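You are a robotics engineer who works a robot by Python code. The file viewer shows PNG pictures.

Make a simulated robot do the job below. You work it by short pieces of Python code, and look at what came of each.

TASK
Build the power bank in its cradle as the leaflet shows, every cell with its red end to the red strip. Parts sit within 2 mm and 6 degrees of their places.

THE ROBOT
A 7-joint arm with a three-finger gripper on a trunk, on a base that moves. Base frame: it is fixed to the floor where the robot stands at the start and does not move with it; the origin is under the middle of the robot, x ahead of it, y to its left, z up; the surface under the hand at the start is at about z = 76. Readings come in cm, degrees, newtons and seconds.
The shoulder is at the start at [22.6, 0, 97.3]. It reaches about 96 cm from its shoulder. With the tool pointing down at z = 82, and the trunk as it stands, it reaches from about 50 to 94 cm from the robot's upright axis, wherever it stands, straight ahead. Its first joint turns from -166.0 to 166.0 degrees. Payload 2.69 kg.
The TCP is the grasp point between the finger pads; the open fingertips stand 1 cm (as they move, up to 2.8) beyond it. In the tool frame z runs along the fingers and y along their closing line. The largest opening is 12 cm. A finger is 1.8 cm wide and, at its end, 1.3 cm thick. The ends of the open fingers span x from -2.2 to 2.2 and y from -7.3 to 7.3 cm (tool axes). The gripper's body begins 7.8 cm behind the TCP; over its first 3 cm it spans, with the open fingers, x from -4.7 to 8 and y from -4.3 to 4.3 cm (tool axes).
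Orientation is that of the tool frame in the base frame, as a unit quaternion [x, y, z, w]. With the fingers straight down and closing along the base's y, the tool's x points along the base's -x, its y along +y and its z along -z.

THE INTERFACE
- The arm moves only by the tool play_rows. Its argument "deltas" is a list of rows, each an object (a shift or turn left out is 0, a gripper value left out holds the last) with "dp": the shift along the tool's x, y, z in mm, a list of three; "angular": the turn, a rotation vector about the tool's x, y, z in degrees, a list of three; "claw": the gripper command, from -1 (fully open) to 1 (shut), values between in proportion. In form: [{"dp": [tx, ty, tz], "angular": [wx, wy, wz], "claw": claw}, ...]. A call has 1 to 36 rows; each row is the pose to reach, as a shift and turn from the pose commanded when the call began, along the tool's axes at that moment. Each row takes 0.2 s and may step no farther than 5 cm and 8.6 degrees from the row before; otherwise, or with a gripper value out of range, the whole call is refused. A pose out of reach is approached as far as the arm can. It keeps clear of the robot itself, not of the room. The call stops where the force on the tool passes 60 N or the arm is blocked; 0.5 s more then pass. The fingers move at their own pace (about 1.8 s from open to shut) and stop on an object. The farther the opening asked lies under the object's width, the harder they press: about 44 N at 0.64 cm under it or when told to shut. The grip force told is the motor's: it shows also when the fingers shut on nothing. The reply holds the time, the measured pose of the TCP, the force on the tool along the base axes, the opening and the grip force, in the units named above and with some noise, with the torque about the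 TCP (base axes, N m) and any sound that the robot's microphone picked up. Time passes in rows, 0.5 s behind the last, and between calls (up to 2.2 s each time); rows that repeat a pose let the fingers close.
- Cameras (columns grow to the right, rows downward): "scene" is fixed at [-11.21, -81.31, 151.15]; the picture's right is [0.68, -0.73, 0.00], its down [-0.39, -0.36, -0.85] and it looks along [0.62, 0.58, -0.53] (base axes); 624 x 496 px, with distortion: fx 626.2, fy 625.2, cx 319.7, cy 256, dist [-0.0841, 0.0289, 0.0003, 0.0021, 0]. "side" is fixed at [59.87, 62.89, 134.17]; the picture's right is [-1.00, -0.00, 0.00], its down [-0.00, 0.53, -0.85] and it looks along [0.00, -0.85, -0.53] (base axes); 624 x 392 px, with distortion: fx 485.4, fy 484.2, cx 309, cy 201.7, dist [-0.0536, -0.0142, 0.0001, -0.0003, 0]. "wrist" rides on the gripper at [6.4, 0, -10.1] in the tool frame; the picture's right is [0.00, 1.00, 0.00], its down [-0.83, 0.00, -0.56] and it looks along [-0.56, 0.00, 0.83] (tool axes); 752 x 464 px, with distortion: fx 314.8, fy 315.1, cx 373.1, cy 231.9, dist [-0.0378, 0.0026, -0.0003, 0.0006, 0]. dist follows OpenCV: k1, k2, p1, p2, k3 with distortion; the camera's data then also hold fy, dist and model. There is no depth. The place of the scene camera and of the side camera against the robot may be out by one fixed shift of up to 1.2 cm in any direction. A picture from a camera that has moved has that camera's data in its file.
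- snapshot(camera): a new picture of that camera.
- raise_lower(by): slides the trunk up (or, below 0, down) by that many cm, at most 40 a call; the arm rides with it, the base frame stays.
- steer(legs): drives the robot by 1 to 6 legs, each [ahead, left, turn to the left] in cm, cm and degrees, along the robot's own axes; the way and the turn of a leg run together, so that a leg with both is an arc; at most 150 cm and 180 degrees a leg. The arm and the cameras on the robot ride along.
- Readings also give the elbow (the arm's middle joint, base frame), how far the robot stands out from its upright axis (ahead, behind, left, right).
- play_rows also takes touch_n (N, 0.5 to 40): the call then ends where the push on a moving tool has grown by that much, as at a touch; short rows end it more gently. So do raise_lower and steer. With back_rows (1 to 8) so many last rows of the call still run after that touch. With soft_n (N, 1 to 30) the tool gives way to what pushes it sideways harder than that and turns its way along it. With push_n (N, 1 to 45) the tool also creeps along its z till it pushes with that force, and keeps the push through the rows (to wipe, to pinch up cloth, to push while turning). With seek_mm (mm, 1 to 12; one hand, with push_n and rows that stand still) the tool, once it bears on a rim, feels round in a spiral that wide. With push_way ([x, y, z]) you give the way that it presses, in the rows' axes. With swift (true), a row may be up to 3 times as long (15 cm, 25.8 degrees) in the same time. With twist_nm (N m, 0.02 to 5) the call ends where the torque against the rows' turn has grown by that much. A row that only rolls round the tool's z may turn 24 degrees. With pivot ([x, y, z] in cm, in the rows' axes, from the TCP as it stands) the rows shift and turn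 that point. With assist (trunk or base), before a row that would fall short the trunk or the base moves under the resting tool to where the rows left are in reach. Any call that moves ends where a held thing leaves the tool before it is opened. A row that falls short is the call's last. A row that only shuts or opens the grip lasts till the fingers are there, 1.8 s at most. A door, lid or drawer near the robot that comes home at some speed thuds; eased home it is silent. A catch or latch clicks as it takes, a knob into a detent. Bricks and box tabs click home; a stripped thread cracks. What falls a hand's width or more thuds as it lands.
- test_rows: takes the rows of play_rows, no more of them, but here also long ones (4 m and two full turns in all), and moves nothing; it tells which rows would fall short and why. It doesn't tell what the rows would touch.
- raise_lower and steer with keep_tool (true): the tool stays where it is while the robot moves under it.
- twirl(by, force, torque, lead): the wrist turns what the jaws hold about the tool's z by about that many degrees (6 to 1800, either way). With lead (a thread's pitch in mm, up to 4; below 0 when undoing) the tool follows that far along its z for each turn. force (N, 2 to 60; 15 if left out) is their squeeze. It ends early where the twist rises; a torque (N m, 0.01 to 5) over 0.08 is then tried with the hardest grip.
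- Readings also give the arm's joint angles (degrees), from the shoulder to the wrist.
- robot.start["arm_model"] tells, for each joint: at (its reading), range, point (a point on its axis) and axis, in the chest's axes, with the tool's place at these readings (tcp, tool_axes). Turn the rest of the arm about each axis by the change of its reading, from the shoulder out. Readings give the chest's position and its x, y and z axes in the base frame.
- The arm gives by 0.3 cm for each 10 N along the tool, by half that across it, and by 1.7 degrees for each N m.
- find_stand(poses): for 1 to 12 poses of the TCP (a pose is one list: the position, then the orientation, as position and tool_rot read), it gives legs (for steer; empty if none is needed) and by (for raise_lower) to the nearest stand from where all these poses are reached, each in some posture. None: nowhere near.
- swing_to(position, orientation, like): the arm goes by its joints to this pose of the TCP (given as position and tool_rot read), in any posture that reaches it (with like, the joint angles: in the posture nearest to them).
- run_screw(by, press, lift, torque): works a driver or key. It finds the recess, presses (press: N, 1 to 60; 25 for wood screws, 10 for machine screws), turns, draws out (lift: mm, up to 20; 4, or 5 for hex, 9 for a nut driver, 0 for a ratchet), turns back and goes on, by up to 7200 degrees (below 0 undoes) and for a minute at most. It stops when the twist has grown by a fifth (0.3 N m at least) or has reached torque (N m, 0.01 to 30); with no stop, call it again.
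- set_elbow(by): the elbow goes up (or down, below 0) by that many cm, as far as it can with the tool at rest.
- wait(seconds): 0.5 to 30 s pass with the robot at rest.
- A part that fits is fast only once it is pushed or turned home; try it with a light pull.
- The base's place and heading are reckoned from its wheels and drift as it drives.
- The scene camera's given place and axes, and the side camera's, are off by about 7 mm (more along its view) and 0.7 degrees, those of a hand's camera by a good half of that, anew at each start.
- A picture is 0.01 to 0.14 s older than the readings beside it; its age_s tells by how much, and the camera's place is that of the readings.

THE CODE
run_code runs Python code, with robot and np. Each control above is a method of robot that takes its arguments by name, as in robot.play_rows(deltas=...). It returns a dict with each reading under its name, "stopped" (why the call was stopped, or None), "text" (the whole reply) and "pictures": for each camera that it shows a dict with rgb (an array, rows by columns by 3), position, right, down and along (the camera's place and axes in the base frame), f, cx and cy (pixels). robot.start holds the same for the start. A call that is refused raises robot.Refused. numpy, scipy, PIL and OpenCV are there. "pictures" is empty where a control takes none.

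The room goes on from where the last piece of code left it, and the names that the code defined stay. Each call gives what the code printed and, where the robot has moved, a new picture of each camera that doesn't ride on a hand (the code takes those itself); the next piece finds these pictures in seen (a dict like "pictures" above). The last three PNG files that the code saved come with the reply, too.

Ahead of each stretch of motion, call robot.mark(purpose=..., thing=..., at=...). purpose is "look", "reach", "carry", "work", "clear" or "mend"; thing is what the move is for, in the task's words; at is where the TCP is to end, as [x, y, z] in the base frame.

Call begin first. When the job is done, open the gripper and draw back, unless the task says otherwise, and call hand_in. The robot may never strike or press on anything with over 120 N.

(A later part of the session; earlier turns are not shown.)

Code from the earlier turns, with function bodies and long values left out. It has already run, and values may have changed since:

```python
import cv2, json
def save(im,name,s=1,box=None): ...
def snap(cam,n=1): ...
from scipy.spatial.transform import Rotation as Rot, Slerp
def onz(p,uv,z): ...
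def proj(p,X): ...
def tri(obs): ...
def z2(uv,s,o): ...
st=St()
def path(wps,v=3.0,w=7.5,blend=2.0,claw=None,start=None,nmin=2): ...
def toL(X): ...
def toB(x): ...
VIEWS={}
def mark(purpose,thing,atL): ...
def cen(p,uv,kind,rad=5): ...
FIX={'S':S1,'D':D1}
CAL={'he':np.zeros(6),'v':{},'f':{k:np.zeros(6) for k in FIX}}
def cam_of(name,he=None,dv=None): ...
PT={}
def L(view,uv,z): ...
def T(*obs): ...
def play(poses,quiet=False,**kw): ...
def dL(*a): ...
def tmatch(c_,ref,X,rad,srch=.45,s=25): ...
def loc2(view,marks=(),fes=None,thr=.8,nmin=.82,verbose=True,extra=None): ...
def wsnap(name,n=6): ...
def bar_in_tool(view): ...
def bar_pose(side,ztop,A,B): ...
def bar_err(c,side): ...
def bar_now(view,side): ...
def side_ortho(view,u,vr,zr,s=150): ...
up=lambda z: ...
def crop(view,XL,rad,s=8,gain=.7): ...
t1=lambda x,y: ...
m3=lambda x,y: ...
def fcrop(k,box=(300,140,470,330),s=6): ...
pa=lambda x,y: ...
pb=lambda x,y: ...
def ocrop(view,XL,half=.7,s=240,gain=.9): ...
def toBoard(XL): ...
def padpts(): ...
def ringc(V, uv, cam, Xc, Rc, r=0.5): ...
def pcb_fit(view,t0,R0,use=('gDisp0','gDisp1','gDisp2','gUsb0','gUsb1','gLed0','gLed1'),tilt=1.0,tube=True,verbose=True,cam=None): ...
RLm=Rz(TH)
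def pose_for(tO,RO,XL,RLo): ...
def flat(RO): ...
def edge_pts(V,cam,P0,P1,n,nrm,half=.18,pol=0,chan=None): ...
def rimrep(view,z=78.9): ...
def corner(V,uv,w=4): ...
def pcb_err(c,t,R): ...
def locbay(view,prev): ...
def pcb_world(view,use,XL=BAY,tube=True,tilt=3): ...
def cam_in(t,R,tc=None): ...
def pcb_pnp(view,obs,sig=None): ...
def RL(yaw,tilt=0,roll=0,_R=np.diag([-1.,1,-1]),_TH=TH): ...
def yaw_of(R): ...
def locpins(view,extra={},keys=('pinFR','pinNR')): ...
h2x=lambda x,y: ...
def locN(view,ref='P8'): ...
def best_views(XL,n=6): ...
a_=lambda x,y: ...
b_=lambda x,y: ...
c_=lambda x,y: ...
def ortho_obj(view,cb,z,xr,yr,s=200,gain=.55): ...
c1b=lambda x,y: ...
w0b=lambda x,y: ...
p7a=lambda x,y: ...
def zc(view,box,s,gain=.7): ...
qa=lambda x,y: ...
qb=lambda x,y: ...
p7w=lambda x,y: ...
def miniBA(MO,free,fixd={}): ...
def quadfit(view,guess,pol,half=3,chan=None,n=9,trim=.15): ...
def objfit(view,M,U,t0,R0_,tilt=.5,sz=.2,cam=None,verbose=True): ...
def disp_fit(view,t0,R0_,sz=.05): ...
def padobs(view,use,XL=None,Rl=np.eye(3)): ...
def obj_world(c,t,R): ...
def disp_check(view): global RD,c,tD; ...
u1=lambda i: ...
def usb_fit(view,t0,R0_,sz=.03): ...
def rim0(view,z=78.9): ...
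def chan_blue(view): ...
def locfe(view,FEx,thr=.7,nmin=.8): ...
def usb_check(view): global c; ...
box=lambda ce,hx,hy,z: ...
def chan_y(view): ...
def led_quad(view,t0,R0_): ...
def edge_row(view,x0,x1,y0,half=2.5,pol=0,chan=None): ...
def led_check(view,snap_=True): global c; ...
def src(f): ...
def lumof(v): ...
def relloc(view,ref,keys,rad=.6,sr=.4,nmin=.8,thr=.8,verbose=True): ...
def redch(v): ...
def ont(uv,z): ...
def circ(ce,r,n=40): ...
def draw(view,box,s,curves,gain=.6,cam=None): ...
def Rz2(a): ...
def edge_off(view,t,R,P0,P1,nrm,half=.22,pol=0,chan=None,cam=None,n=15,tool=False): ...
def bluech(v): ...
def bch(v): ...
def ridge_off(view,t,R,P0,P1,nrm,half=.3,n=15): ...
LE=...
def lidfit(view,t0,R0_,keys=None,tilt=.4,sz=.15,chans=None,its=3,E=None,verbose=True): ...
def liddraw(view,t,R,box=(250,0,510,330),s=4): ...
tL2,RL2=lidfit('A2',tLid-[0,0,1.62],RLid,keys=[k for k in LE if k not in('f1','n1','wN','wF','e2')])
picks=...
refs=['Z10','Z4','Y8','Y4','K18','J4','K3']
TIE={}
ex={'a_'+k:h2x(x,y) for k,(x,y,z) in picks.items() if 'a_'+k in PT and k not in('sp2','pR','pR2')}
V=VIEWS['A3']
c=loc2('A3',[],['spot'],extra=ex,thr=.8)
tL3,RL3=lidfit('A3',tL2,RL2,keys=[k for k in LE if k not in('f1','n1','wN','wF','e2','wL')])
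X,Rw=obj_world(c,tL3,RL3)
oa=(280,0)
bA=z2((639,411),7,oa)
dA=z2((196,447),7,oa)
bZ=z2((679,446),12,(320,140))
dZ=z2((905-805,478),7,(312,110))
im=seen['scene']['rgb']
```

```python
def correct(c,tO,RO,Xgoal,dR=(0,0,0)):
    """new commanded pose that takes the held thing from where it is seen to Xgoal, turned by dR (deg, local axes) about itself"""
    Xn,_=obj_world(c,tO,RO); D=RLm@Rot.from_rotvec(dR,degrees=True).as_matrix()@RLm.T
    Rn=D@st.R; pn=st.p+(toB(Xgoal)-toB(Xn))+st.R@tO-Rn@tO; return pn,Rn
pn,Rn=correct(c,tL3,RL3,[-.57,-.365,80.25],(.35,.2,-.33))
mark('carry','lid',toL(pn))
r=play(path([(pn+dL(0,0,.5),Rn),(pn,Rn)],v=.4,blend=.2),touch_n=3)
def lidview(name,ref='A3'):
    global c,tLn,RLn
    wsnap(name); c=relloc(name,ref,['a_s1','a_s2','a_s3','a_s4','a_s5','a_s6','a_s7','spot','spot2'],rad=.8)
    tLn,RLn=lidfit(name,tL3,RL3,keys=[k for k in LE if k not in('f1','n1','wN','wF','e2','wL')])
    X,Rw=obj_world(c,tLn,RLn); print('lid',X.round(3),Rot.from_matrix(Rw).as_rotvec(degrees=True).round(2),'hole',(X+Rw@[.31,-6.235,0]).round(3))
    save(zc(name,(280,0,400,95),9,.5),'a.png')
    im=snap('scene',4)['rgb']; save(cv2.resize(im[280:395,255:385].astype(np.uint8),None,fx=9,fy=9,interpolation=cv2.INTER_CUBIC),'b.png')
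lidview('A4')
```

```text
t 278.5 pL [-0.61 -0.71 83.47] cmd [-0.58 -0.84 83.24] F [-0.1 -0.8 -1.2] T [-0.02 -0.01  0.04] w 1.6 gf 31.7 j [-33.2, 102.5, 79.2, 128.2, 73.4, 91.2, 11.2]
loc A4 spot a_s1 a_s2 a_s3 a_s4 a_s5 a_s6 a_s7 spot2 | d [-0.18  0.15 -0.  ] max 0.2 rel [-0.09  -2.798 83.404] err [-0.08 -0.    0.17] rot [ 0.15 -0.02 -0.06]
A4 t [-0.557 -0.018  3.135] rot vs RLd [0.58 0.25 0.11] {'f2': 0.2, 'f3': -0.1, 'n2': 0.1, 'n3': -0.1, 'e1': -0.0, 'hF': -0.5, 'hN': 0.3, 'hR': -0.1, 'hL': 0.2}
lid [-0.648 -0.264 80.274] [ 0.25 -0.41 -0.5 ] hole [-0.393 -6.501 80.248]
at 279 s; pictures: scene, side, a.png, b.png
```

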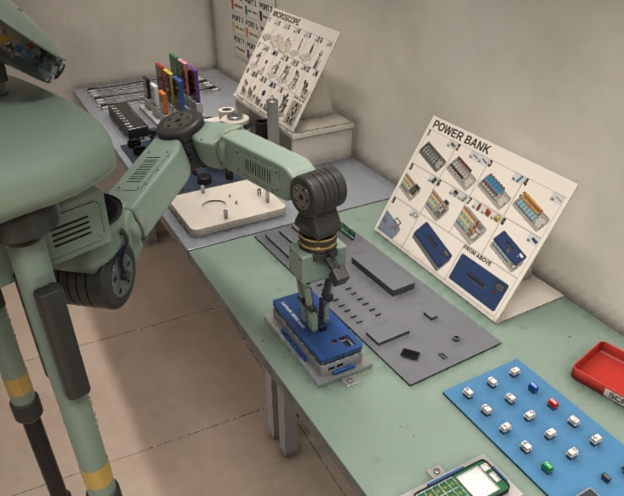

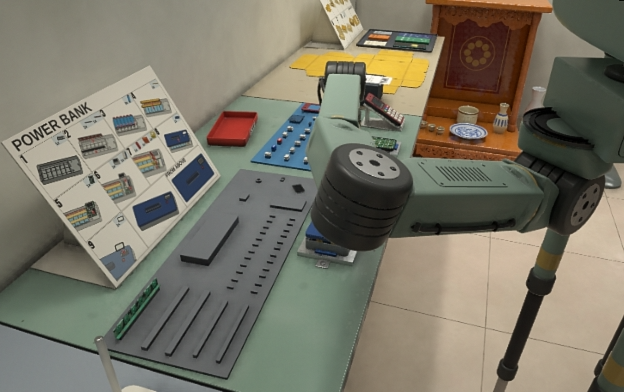

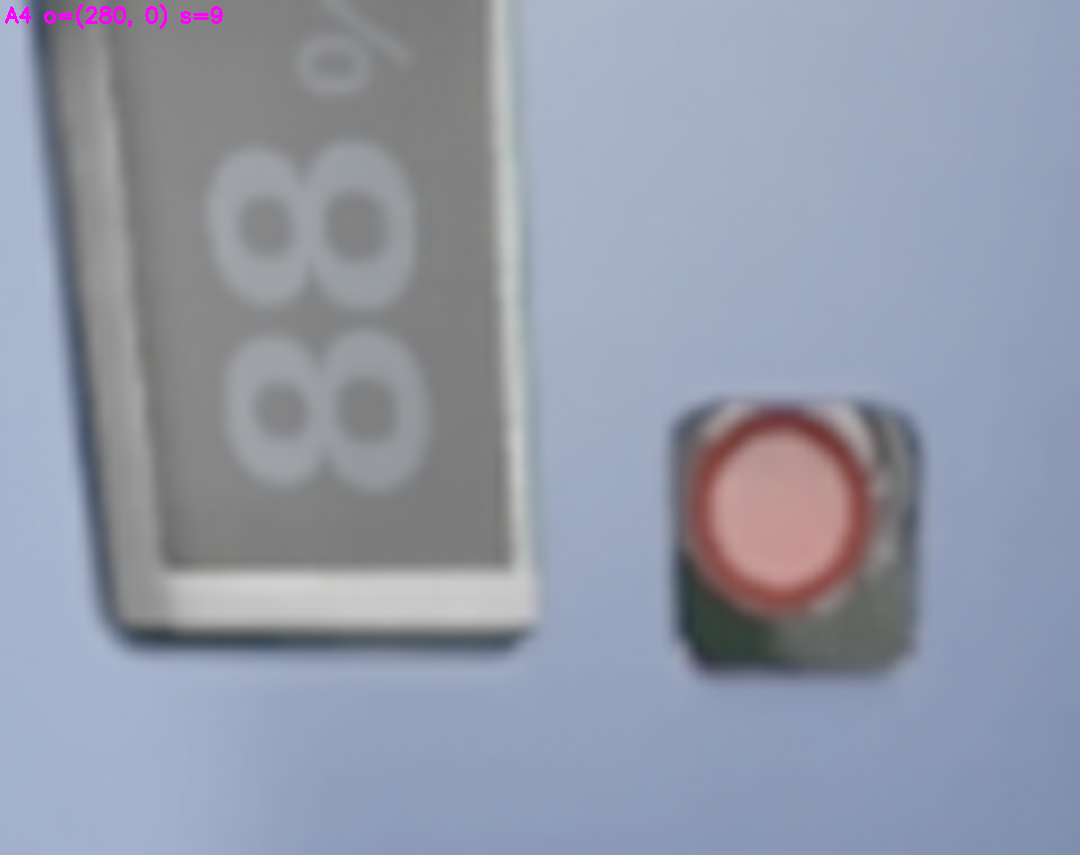

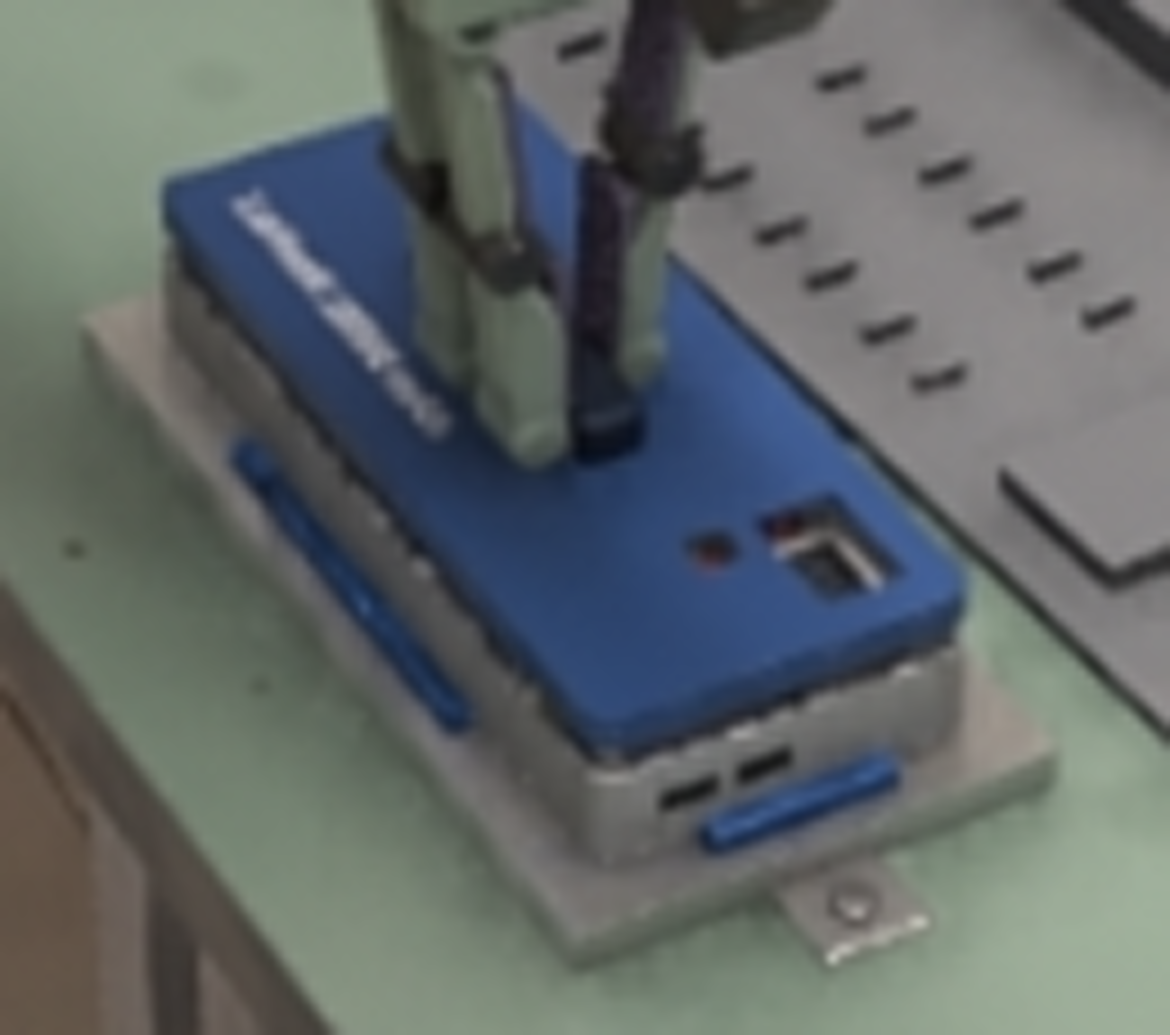

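```python
LE['f1']=((4.18,-7.3,0),(4.18,-5.8,0),(1,0,0),'b',-1); LE['n1']=((-4.18,-7.3,0),(-4.18,-5.8,0),(-1,0,0),'b',-1)
KL=['f1','f2','f3','n1','n2','n3','e1','hR','hL']
for v in('A2','A3','A4'): tq,Rq_=lidfit(v,tL2,RL2,keys=KL)
tL3,RL3=tq,Rq_
X,Rw=obj_world(c,tq,Rq_); rv=Rot.from_matrix(Rw).as_rotvec(degrees=True); print(X.round(3),rv.round(2))
pn,Rn=correct(c,tq,Rq_,[-.578,-.345,80.07],(0,.1,-rv[2]*.8))
mark('carry','lid',toL(pn))
p0=st.p.copy()
r=play([(p0+(pn-p0)*np.array([1,1,.4]),Rn,None),(pn,Rn,None),(pn,Rn,None)],touch_n=3)
def lidview(name,ref='A3'):
    global c,tLn,RLn
    wsnap(name); c=relloc(name,ref,['a_s1','a_s2','a_s3','a_s4','a_s5','a_s6','a_s7','spot','spot2'],rad=.8)
    tLn,RLn=lidfit(name,tL3,RL3,keys=KL)
    X,Rw=obj_world(c,tLn,RLn); print('lid',X.round(3),Rot.from_matrix(Rw).as_rotvec(degrees=True).round(2),'hole',(X+Rw@[.31,-6.235,0]).round(3))
    save(zc(name,(280,0,400,95),9,.5),'a.png')
    im=snap('scene',4)['rgb']; save(cv2.resize(im[280:395,255:385].astype(np.uint8),None,fx=9,fy=9,interpolation=cv2.INTER_CUBIC),'b.png')
lidview('A5')
```

```text
A2 t [-0.552 -0.02   3.104] rot vs RLd [ 0.56  0.4  -0.02] {'f1': -0.0, 'f2': 0.0, 'f3': 0.0, 'n1': 0.0, 'n2': -0.0, 'n3': 0.0, 'e1': 0.0, 'hR': 0.1, 'hL': -0.1}
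A3 t [-0.551 -0.022  3.114] rot vs RLd [ 0.56  0.35 -0.03] {'f1': -0.0, 'f2': 0.0, 'f3': -0.0, 'n1': 0.0, 'n2': -0.0, 'n3': -0.0, 'e1': -0.0, 'hR': 0.0, 'hL': -0.0}
A4 t [-0.555 -0.008  3.13 ] rot vs RLd [ 0.58  0.31 -0.1 ] {'f1': 0.0, 'f2': -0.0, 'f3': -0.0, 'n1': -0.0, 'n2': 0.0, 'n3': 0.0, 'e1': -0.0, 'hR': -0.2, 'hL': 0.2}
[-0.658 -0.265 80.279] [ 0.19 -0.4  -0.3 ]
t 279.4 pL [-0.33 -0.74 83.49] cmd [-0.49 -0.92 83.03] F [ 0.6  0.5 -1.3] T [-0.   -0.02  0.  ] w 1.6 gf 31.6 j [-32.9, 102.4, 79.5, 127.9, 73.7, 91.0, 11.2]
loc A5 spot a_s1 a_s2 a_s3 a_s4 a_s5 a_s6 a_s7 spot2 | d [ 0.01 -0.05  0.03] max 0.1 rel [ 0.074 -2.94  83.223] err [-0.   -0.07  0.2 ] rot [ 0.06 -0.08 -0.27]
A5 t [-0.526 -0.027  3.131] rot vs RLd [0.57 0.13 0.02] {'f1': 0.0, 'f2': -0.0, 'f3': 0.1, 'n1': 0.0, 'n2': -0.1, 'n3': -0.0, 'e1': -0.0, 'hR': -0.9, 'hL': 2.1}
lid [-0.477 -0.442 80.096] [ 0.28 -0.35 -0.39] hole [-0.21  -6.679 80.068]
at 279 s; pictures: scene, side, a.png, b.png
```

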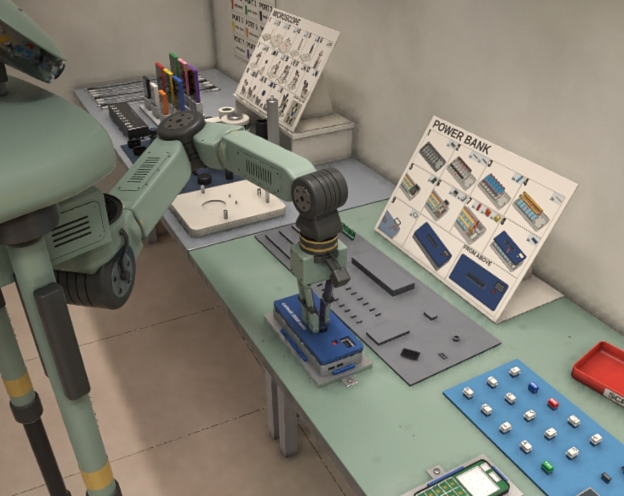

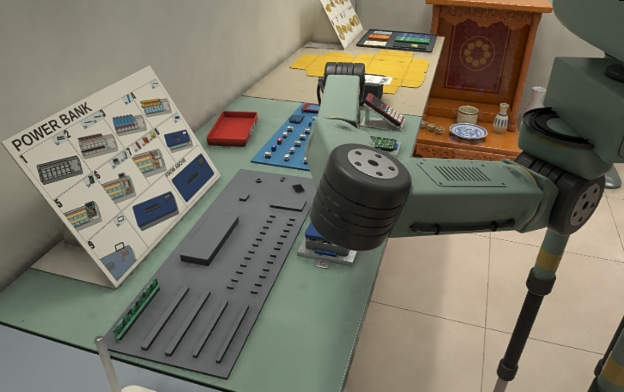

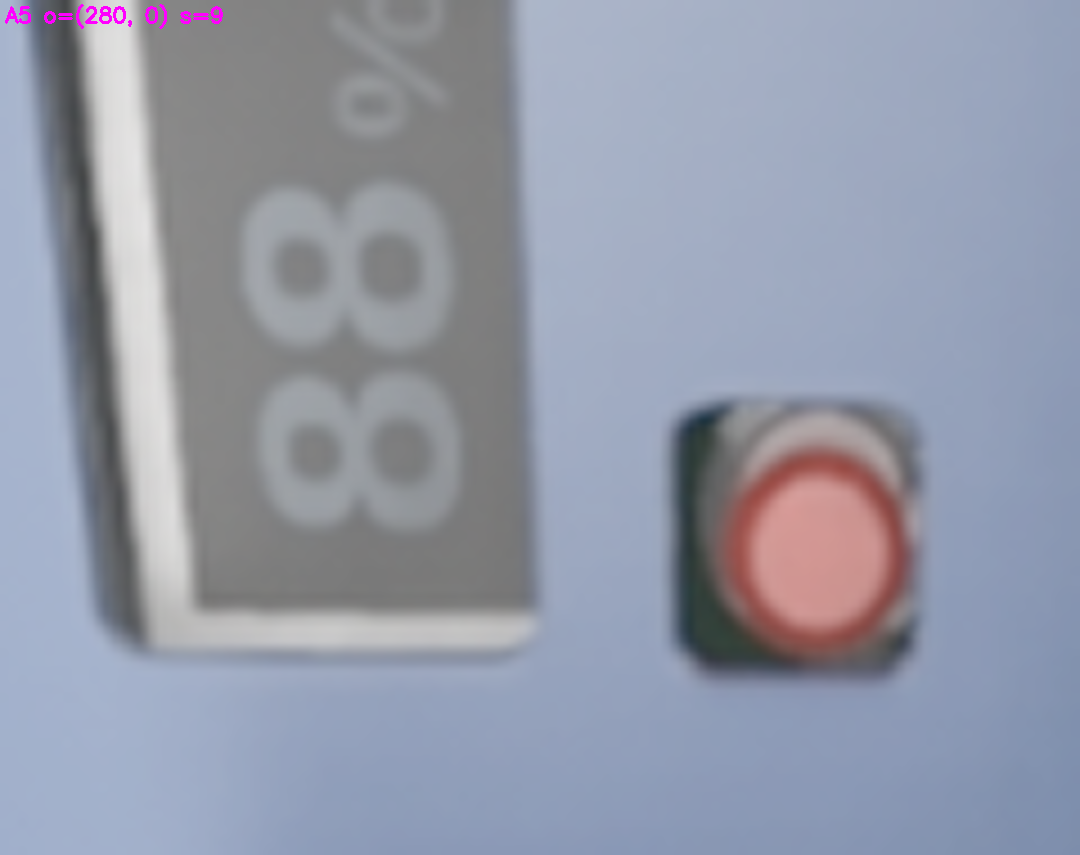

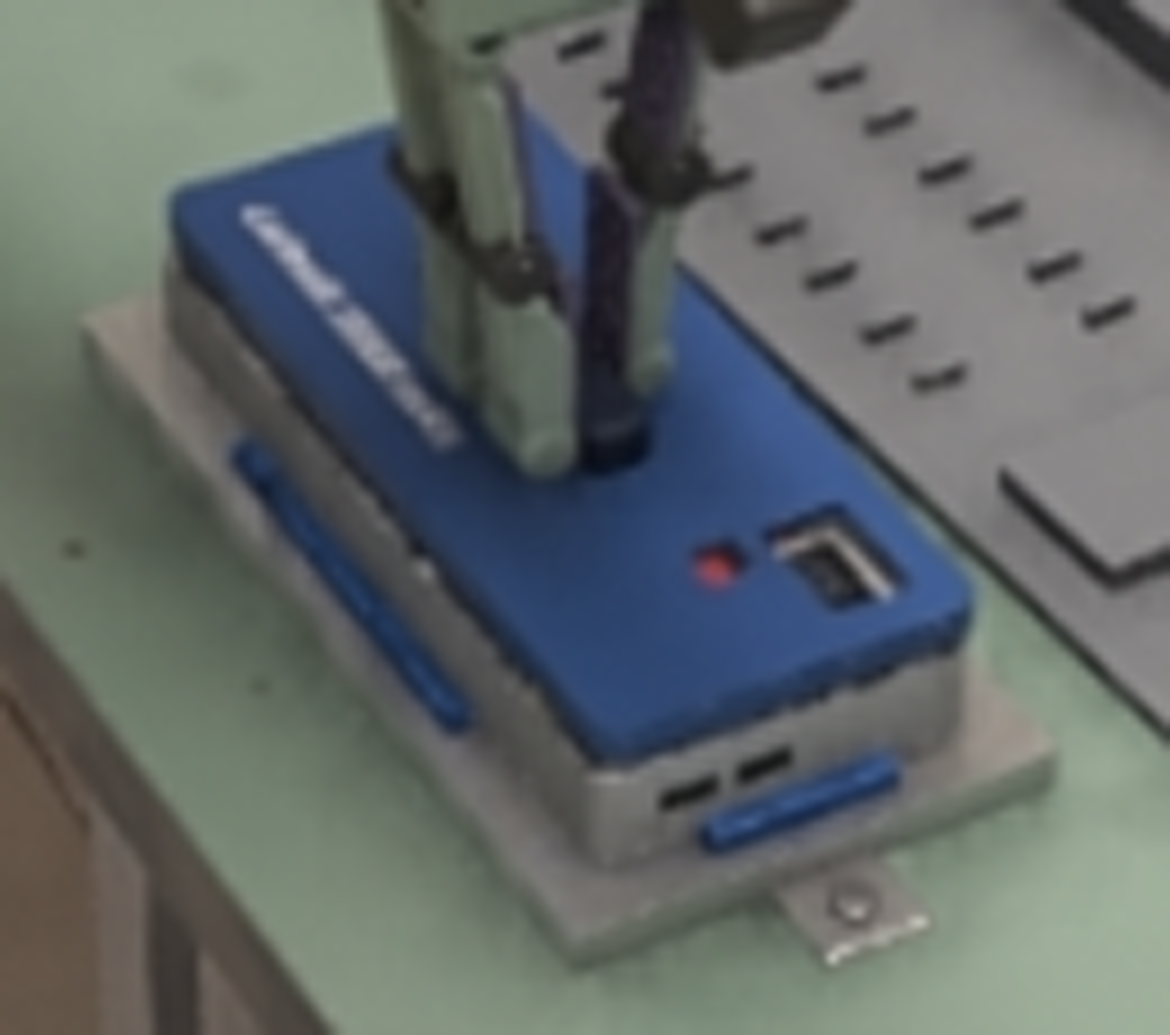

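```python
KL=['f1','f2','f3','n1','n2','n3','e1']
D=RLm@Rot.from_rotvec([-.1,.05,.25],degrees=True).as_matrix()@RLm.T; Rn=D@st.R
p0=toL(st.p); p1=np.array([-.535,-.878,p0[2]])
mark('carry','lid',p1-[0,0,.6])
r=play([(toB(p1-[0,0,z]),Rn,None) for z in(.05,.12,.2,.28,.36,.44,.52,.6,.68,.76,.84)],touch_n=4)
lidview('A6')
```

```text
t 280.4 pL [-0.5  -0.77 83.28] cmd [-0.54 -0.88 82.91] F [-0.7  0.4 -0.2] T [-0.02  0.01  0.  ] w 1.6 gf 31.9 j [-32.9, 102.4, 79.7, 128.0, 73.7, 90.9, 10.7]
   > stopped in row 3: the force on the tool changed by as much as was asked; the commanded pose now lies on the row's line, as far along as the tool got
loc A6 spot a_s1 a_s2 a_s3 a_s4 a_s5 a_s6 a_s7 spot2 | d [ 0.05  0.02 -0.04] max 0.2 rel [ 0.038 -2.937 83.131] err [ 0.   -0.11  0.23] rot [ 0.26 -0.02  0.03]
A6 t [-0.583 -0.015  3.152] rot vs RLd [ 0.58  0.3  -0.09] {'f1': -0.0, 'f2': 0.0, 'f3': -0.0, 'n1': 0.0, 'n2': -0.0, 'n3': 0.0, 'e1': -0.0}
lid [-0.537 -0.375 79.985] [ 0.2  -0.25  0.27] hole [-0.197 -6.608 79.964]
at 280 s; pictures: scene, side, a.png, b.png
```

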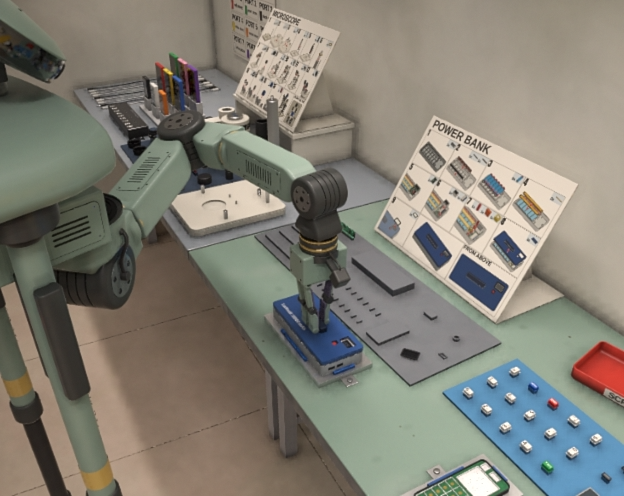

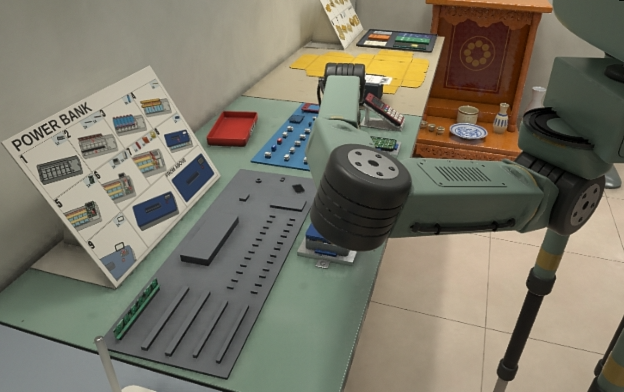

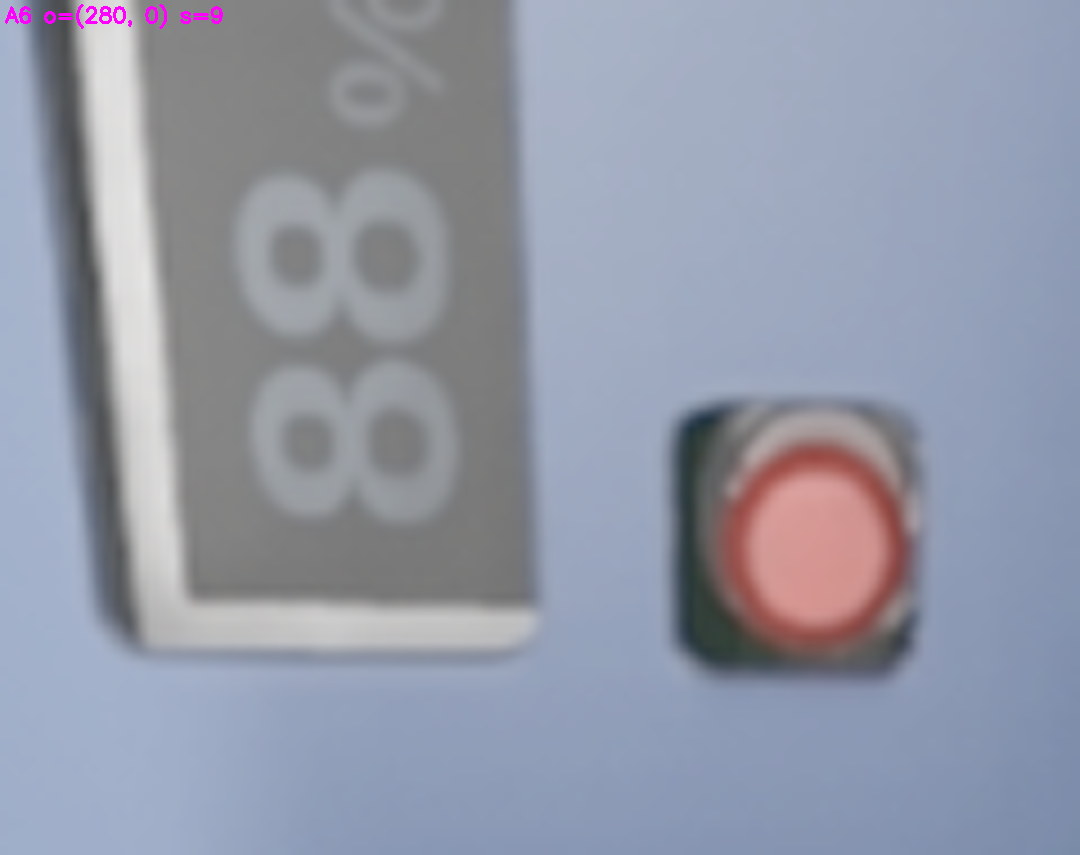

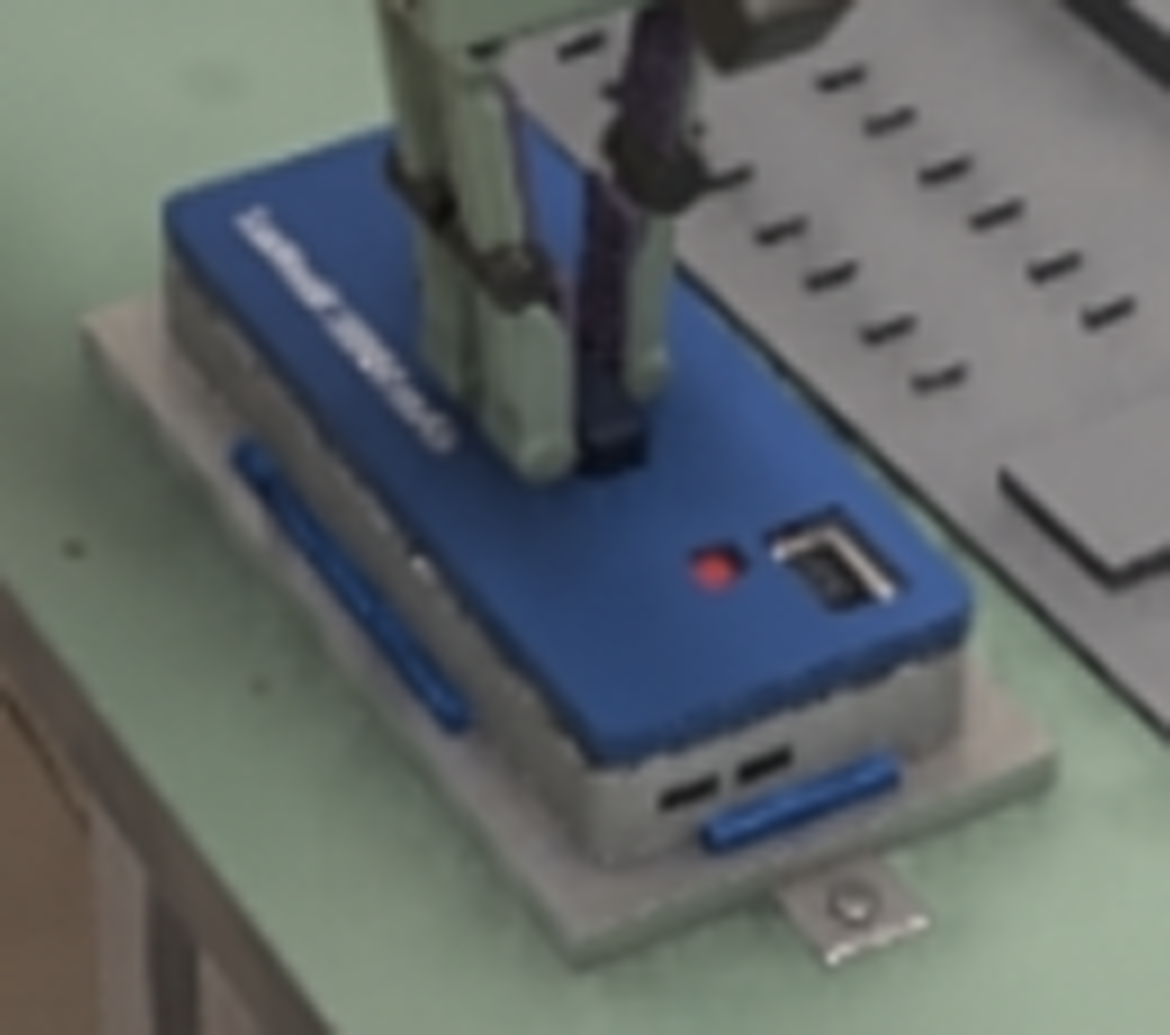

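```python
D=RLm@Rot.from_rotvec([0,0,-.14],degrees=True).as_matrix()@RLm.T; Rn=D@st.R
p0=toL(st.p); p1=p0+[-.035,.03,-.08]
mark('carry','lid',p1-[0,0,.3])
r=play([(toB(p0+(p1-p0)*s),Rn,None) for s in(.5,1,1,1)])
lidview('A7')
```

```text
t 281.3 pL [-0.58 -0.98 83.08] cmd [-0.57 -0.85 82.83] F [0.6 0.7 0.5] T [-0.01 -0.02 -0.05] w 1.6 gf 31.4 j [-33.0, 102.4, 79.7, 128.2, 73.8, 90.8, 10.7]
   > mean force: [0.03, 0.03, 0.08]
loc A7 spot a_s1 a_s2 a_s3 a_s4 a_s5 a_s6 a_s7 spot2 | d [-0.09  0.03  0.04] max 0.2 rel [-0.032 -2.879 83.021] err [-0.03 -0.08  0.19] rot [ 0.28 -0.07  0.13]
A7 t [-0.581 -0.017  3.15 ] rot vs RLd [ 0.58  0.3  -0.09] {'f1': -0.0, 'f2': 0.0, 'f3': -0.0, 'n1': 0.0, 'n2': -0.0, 'n3': 0.0, 'e1': -0.0}
lid [-0.603 -0.319 79.877] [ 0.23 -0.3   0.24] hole [-0.266 -6.552 79.853]
at 281 s; pictures: scene, side, a.png, b.png
```

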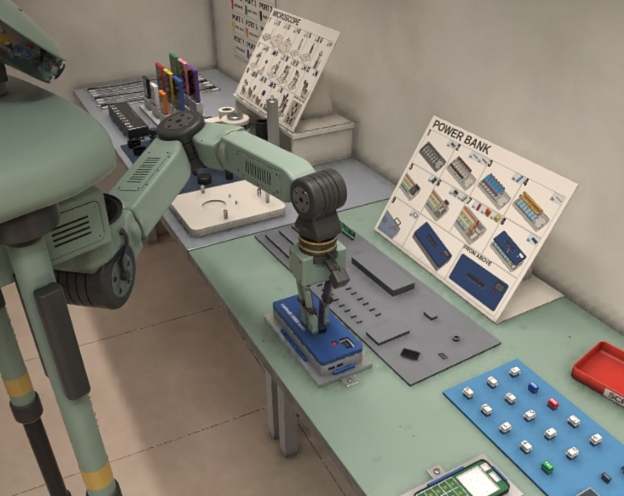

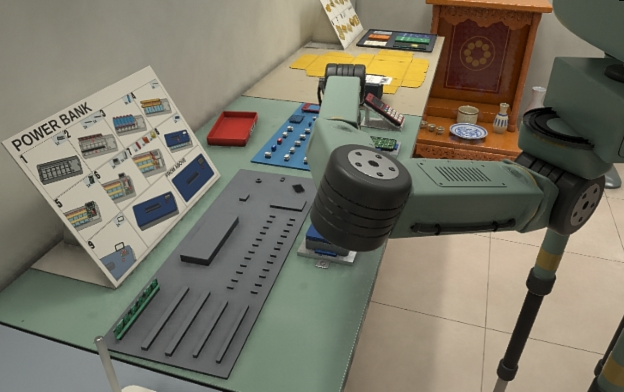

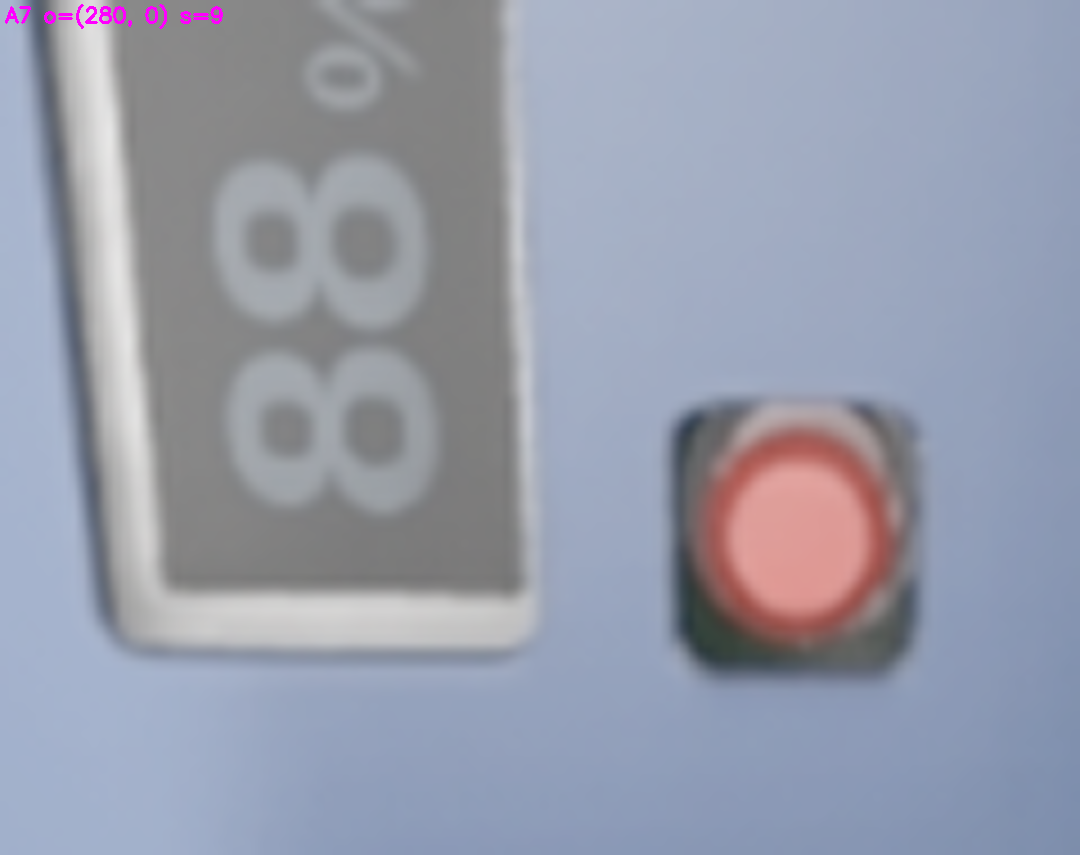

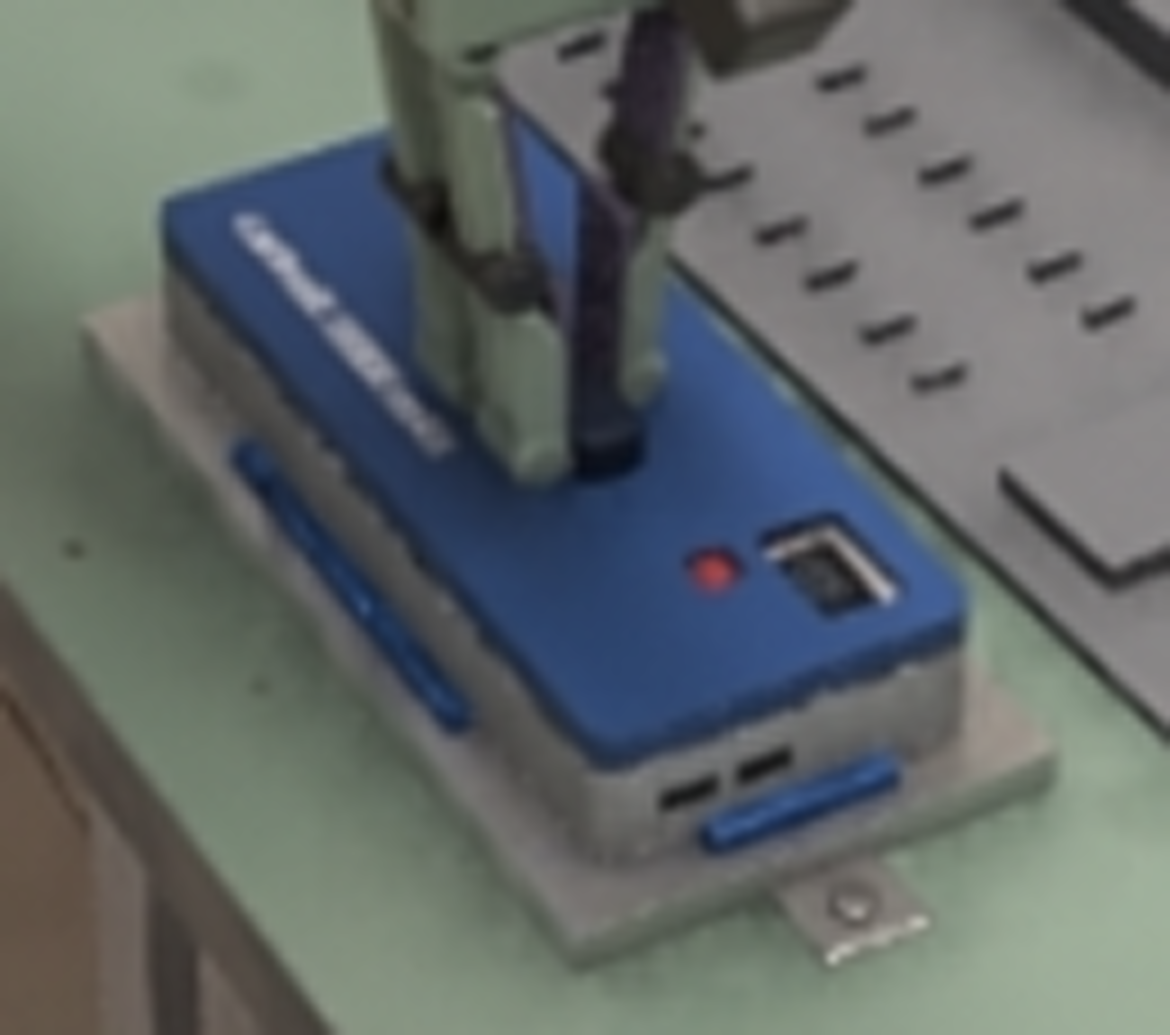

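```python
p0=toL(st.p); p1=p0+[.01,-.01,0]; Rn=st.R
mark('work','lid',p1-[0,0,.35])
r=play([(toB(p1-[0,0,.07*i]),Rn,None) for i in range(1,12)],touch_n=8)
lidview('A8')
```

```text
t 283.9 pL [-0.67 -0.72 82.84] cmd [-0.56 -0.86 82.2 ] F [ 0.6 -1.4  1.2] T [ 0.02  0.01 -0.03] w 1.6 gf 31.7 j [-33.2, 102.1, 80.0, 128.5, 74.2, 90.4, 10.7]
   > heard: snap
   > stopped in row 10: the force on the tool changed by as much as was asked; the commanded pose now lies on the row's line, as far along as the tool got
loc A8 spot a_s1 a_s2 a_s3 a_s4 a_s5 a_s6 a_s7 spot2 | d [-0.   -0.01 -0.06] max 0.2 rel [-0.041 -2.873 82.785] err [-0.05 -0.06  0.59] rot [-0.02 -0.18  0.1 ]
A8 t [-0.573 -0.016  3.145] rot vs RLd [ 0.58  0.3  -0.09] {'f1': -0.0, 'f2': 0.0, 'f3': -0.0, 'n1': 0.0, 'n2': -0.0, 'n3': 0.0, 'e1': -0.0}
lid [-0.605 -0.337 79.642] [-0.07 -0.4   0.2 ] hole [-0.273 -6.571 79.652]
at 284 s; pictures: scene, side, a.png, b.png
```

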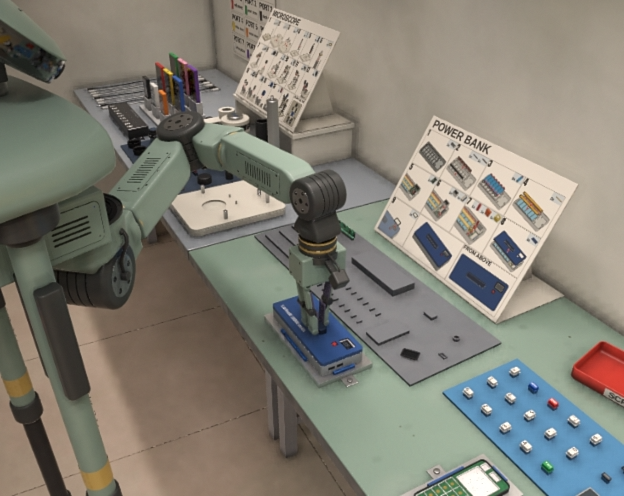

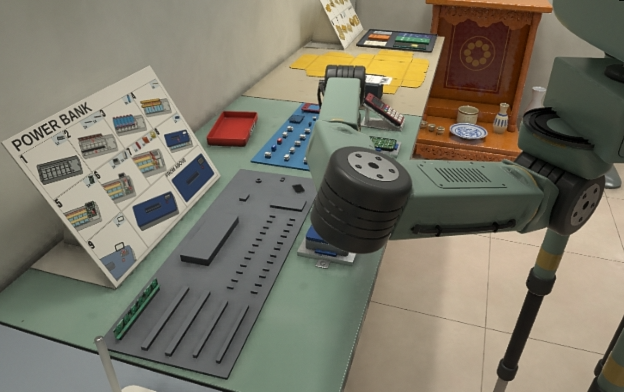

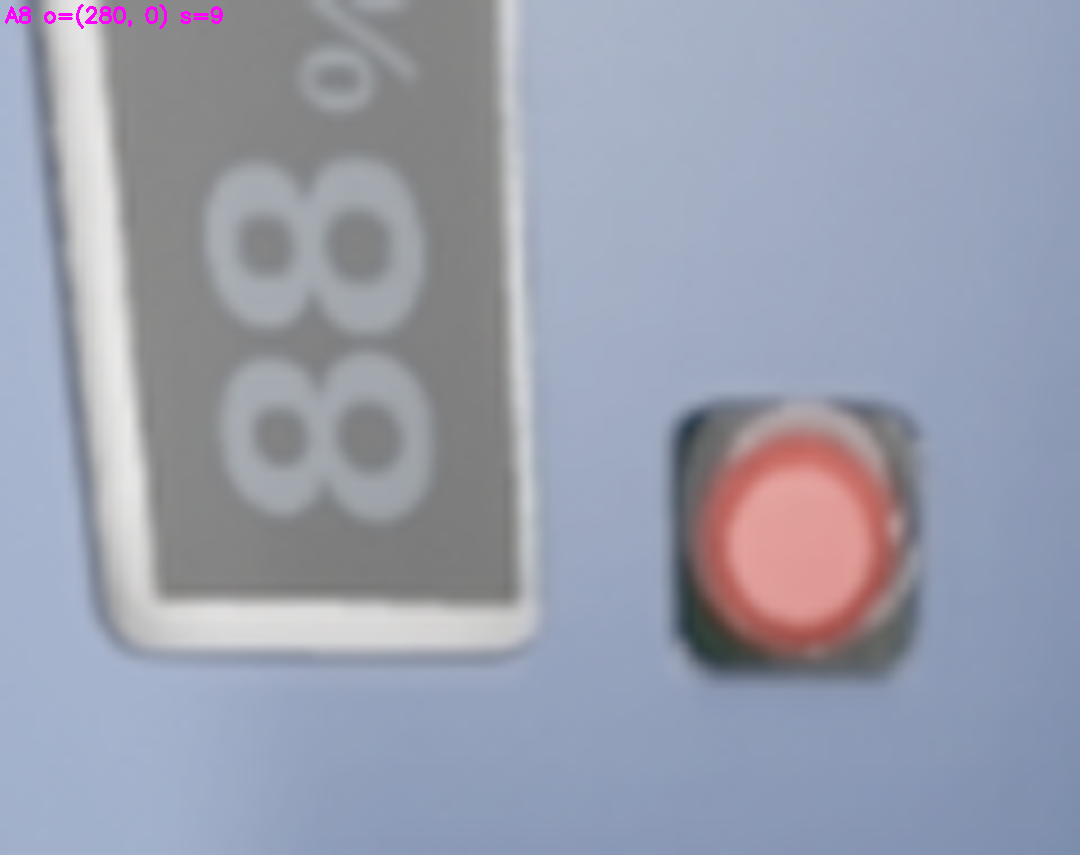

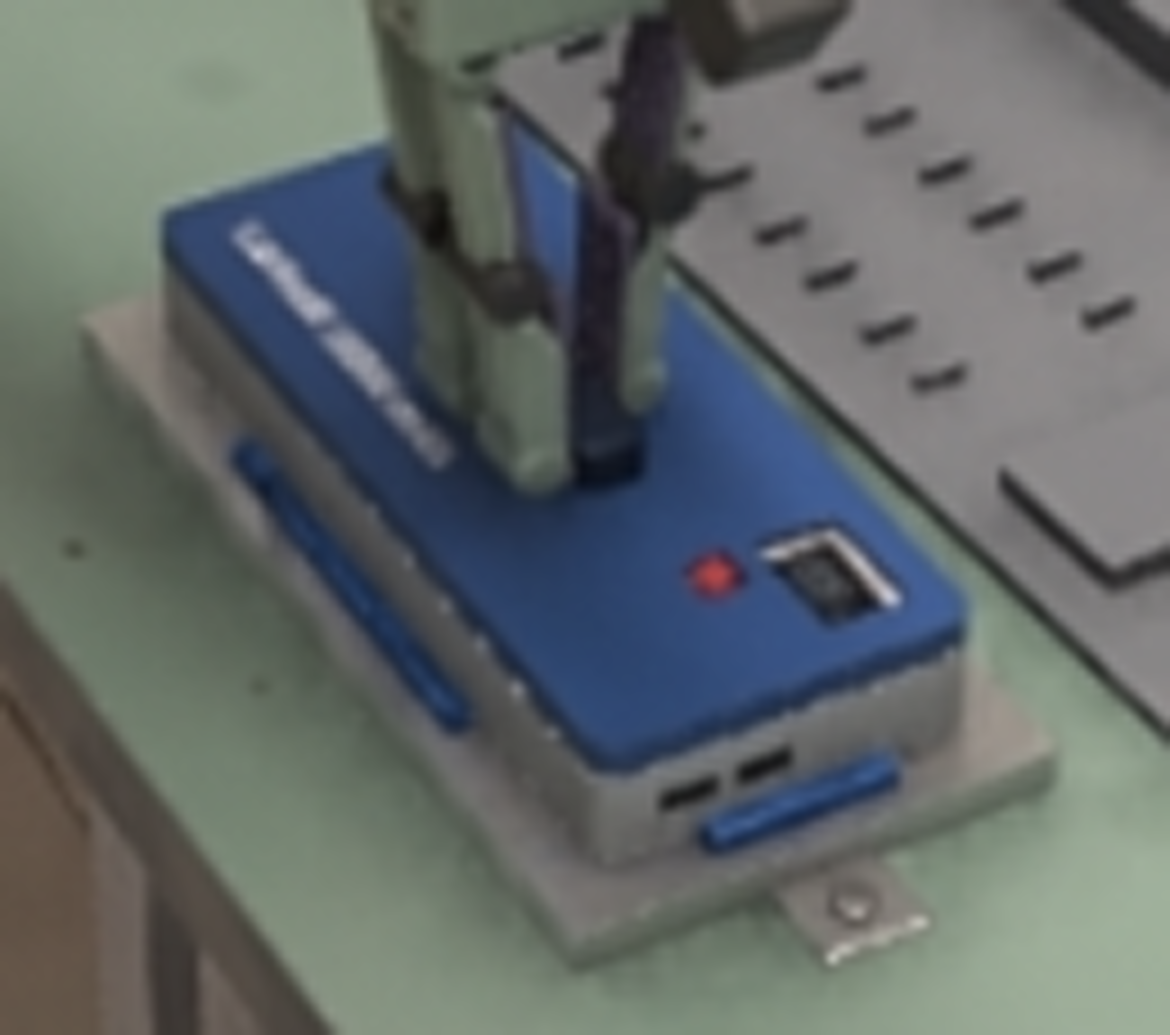

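```python
p0=toL(st.p); p0[2]=82.52; st.p=toB(p0); Rn=st.R
mark('work','lid',p0-[0,0,.1])
r=play([(toB(p0-[0,0,z]),Rn,None) for z in(.15,.3,.45,.6,.72,.8,.8,.8,.8)])
lidview('A9')
```

```text
t 285.7 pL [-0.66 -0.74 82.83] cmd [-0.56 -0.86 81.72] F [-1.5  1.9 23. ] T [-0.19  0.06  0.02] w 1.6 gf 32.3 j [-33.2, 102.1, 80.1, 128.4, 74.4, 90.3, 10.7]
   > mean force: [-0.44, 1.4, 20.24]
loc A9 spot a_s1 a_s2 a_s3 a_s4 a_s5 a_s6 a_s7 spot2 | d [-0.01 -0.07  0.08] max 0.2 rel [-0.031 -2.881 82.761] err [-0.04 -0.07  1.04] rot [-0.06 -0.33  0.12]
A9 t [-0.571 -0.009  3.143] rot vs RLd [ 0.58  0.29 -0.12] {'f1': -0.0, 'f2': 0.0, 'f3': -0.0, 'n1': 0.0, 'n2': -0.0, 'n3': -0.0, 'e1': -0.0}
lid [-0.594 -0.35  79.62 ] [-0.1  -0.56  0.26] hole [-0.256 -6.583 79.634]
at 286 s; pictures: scene, side, a.png, b.png
```

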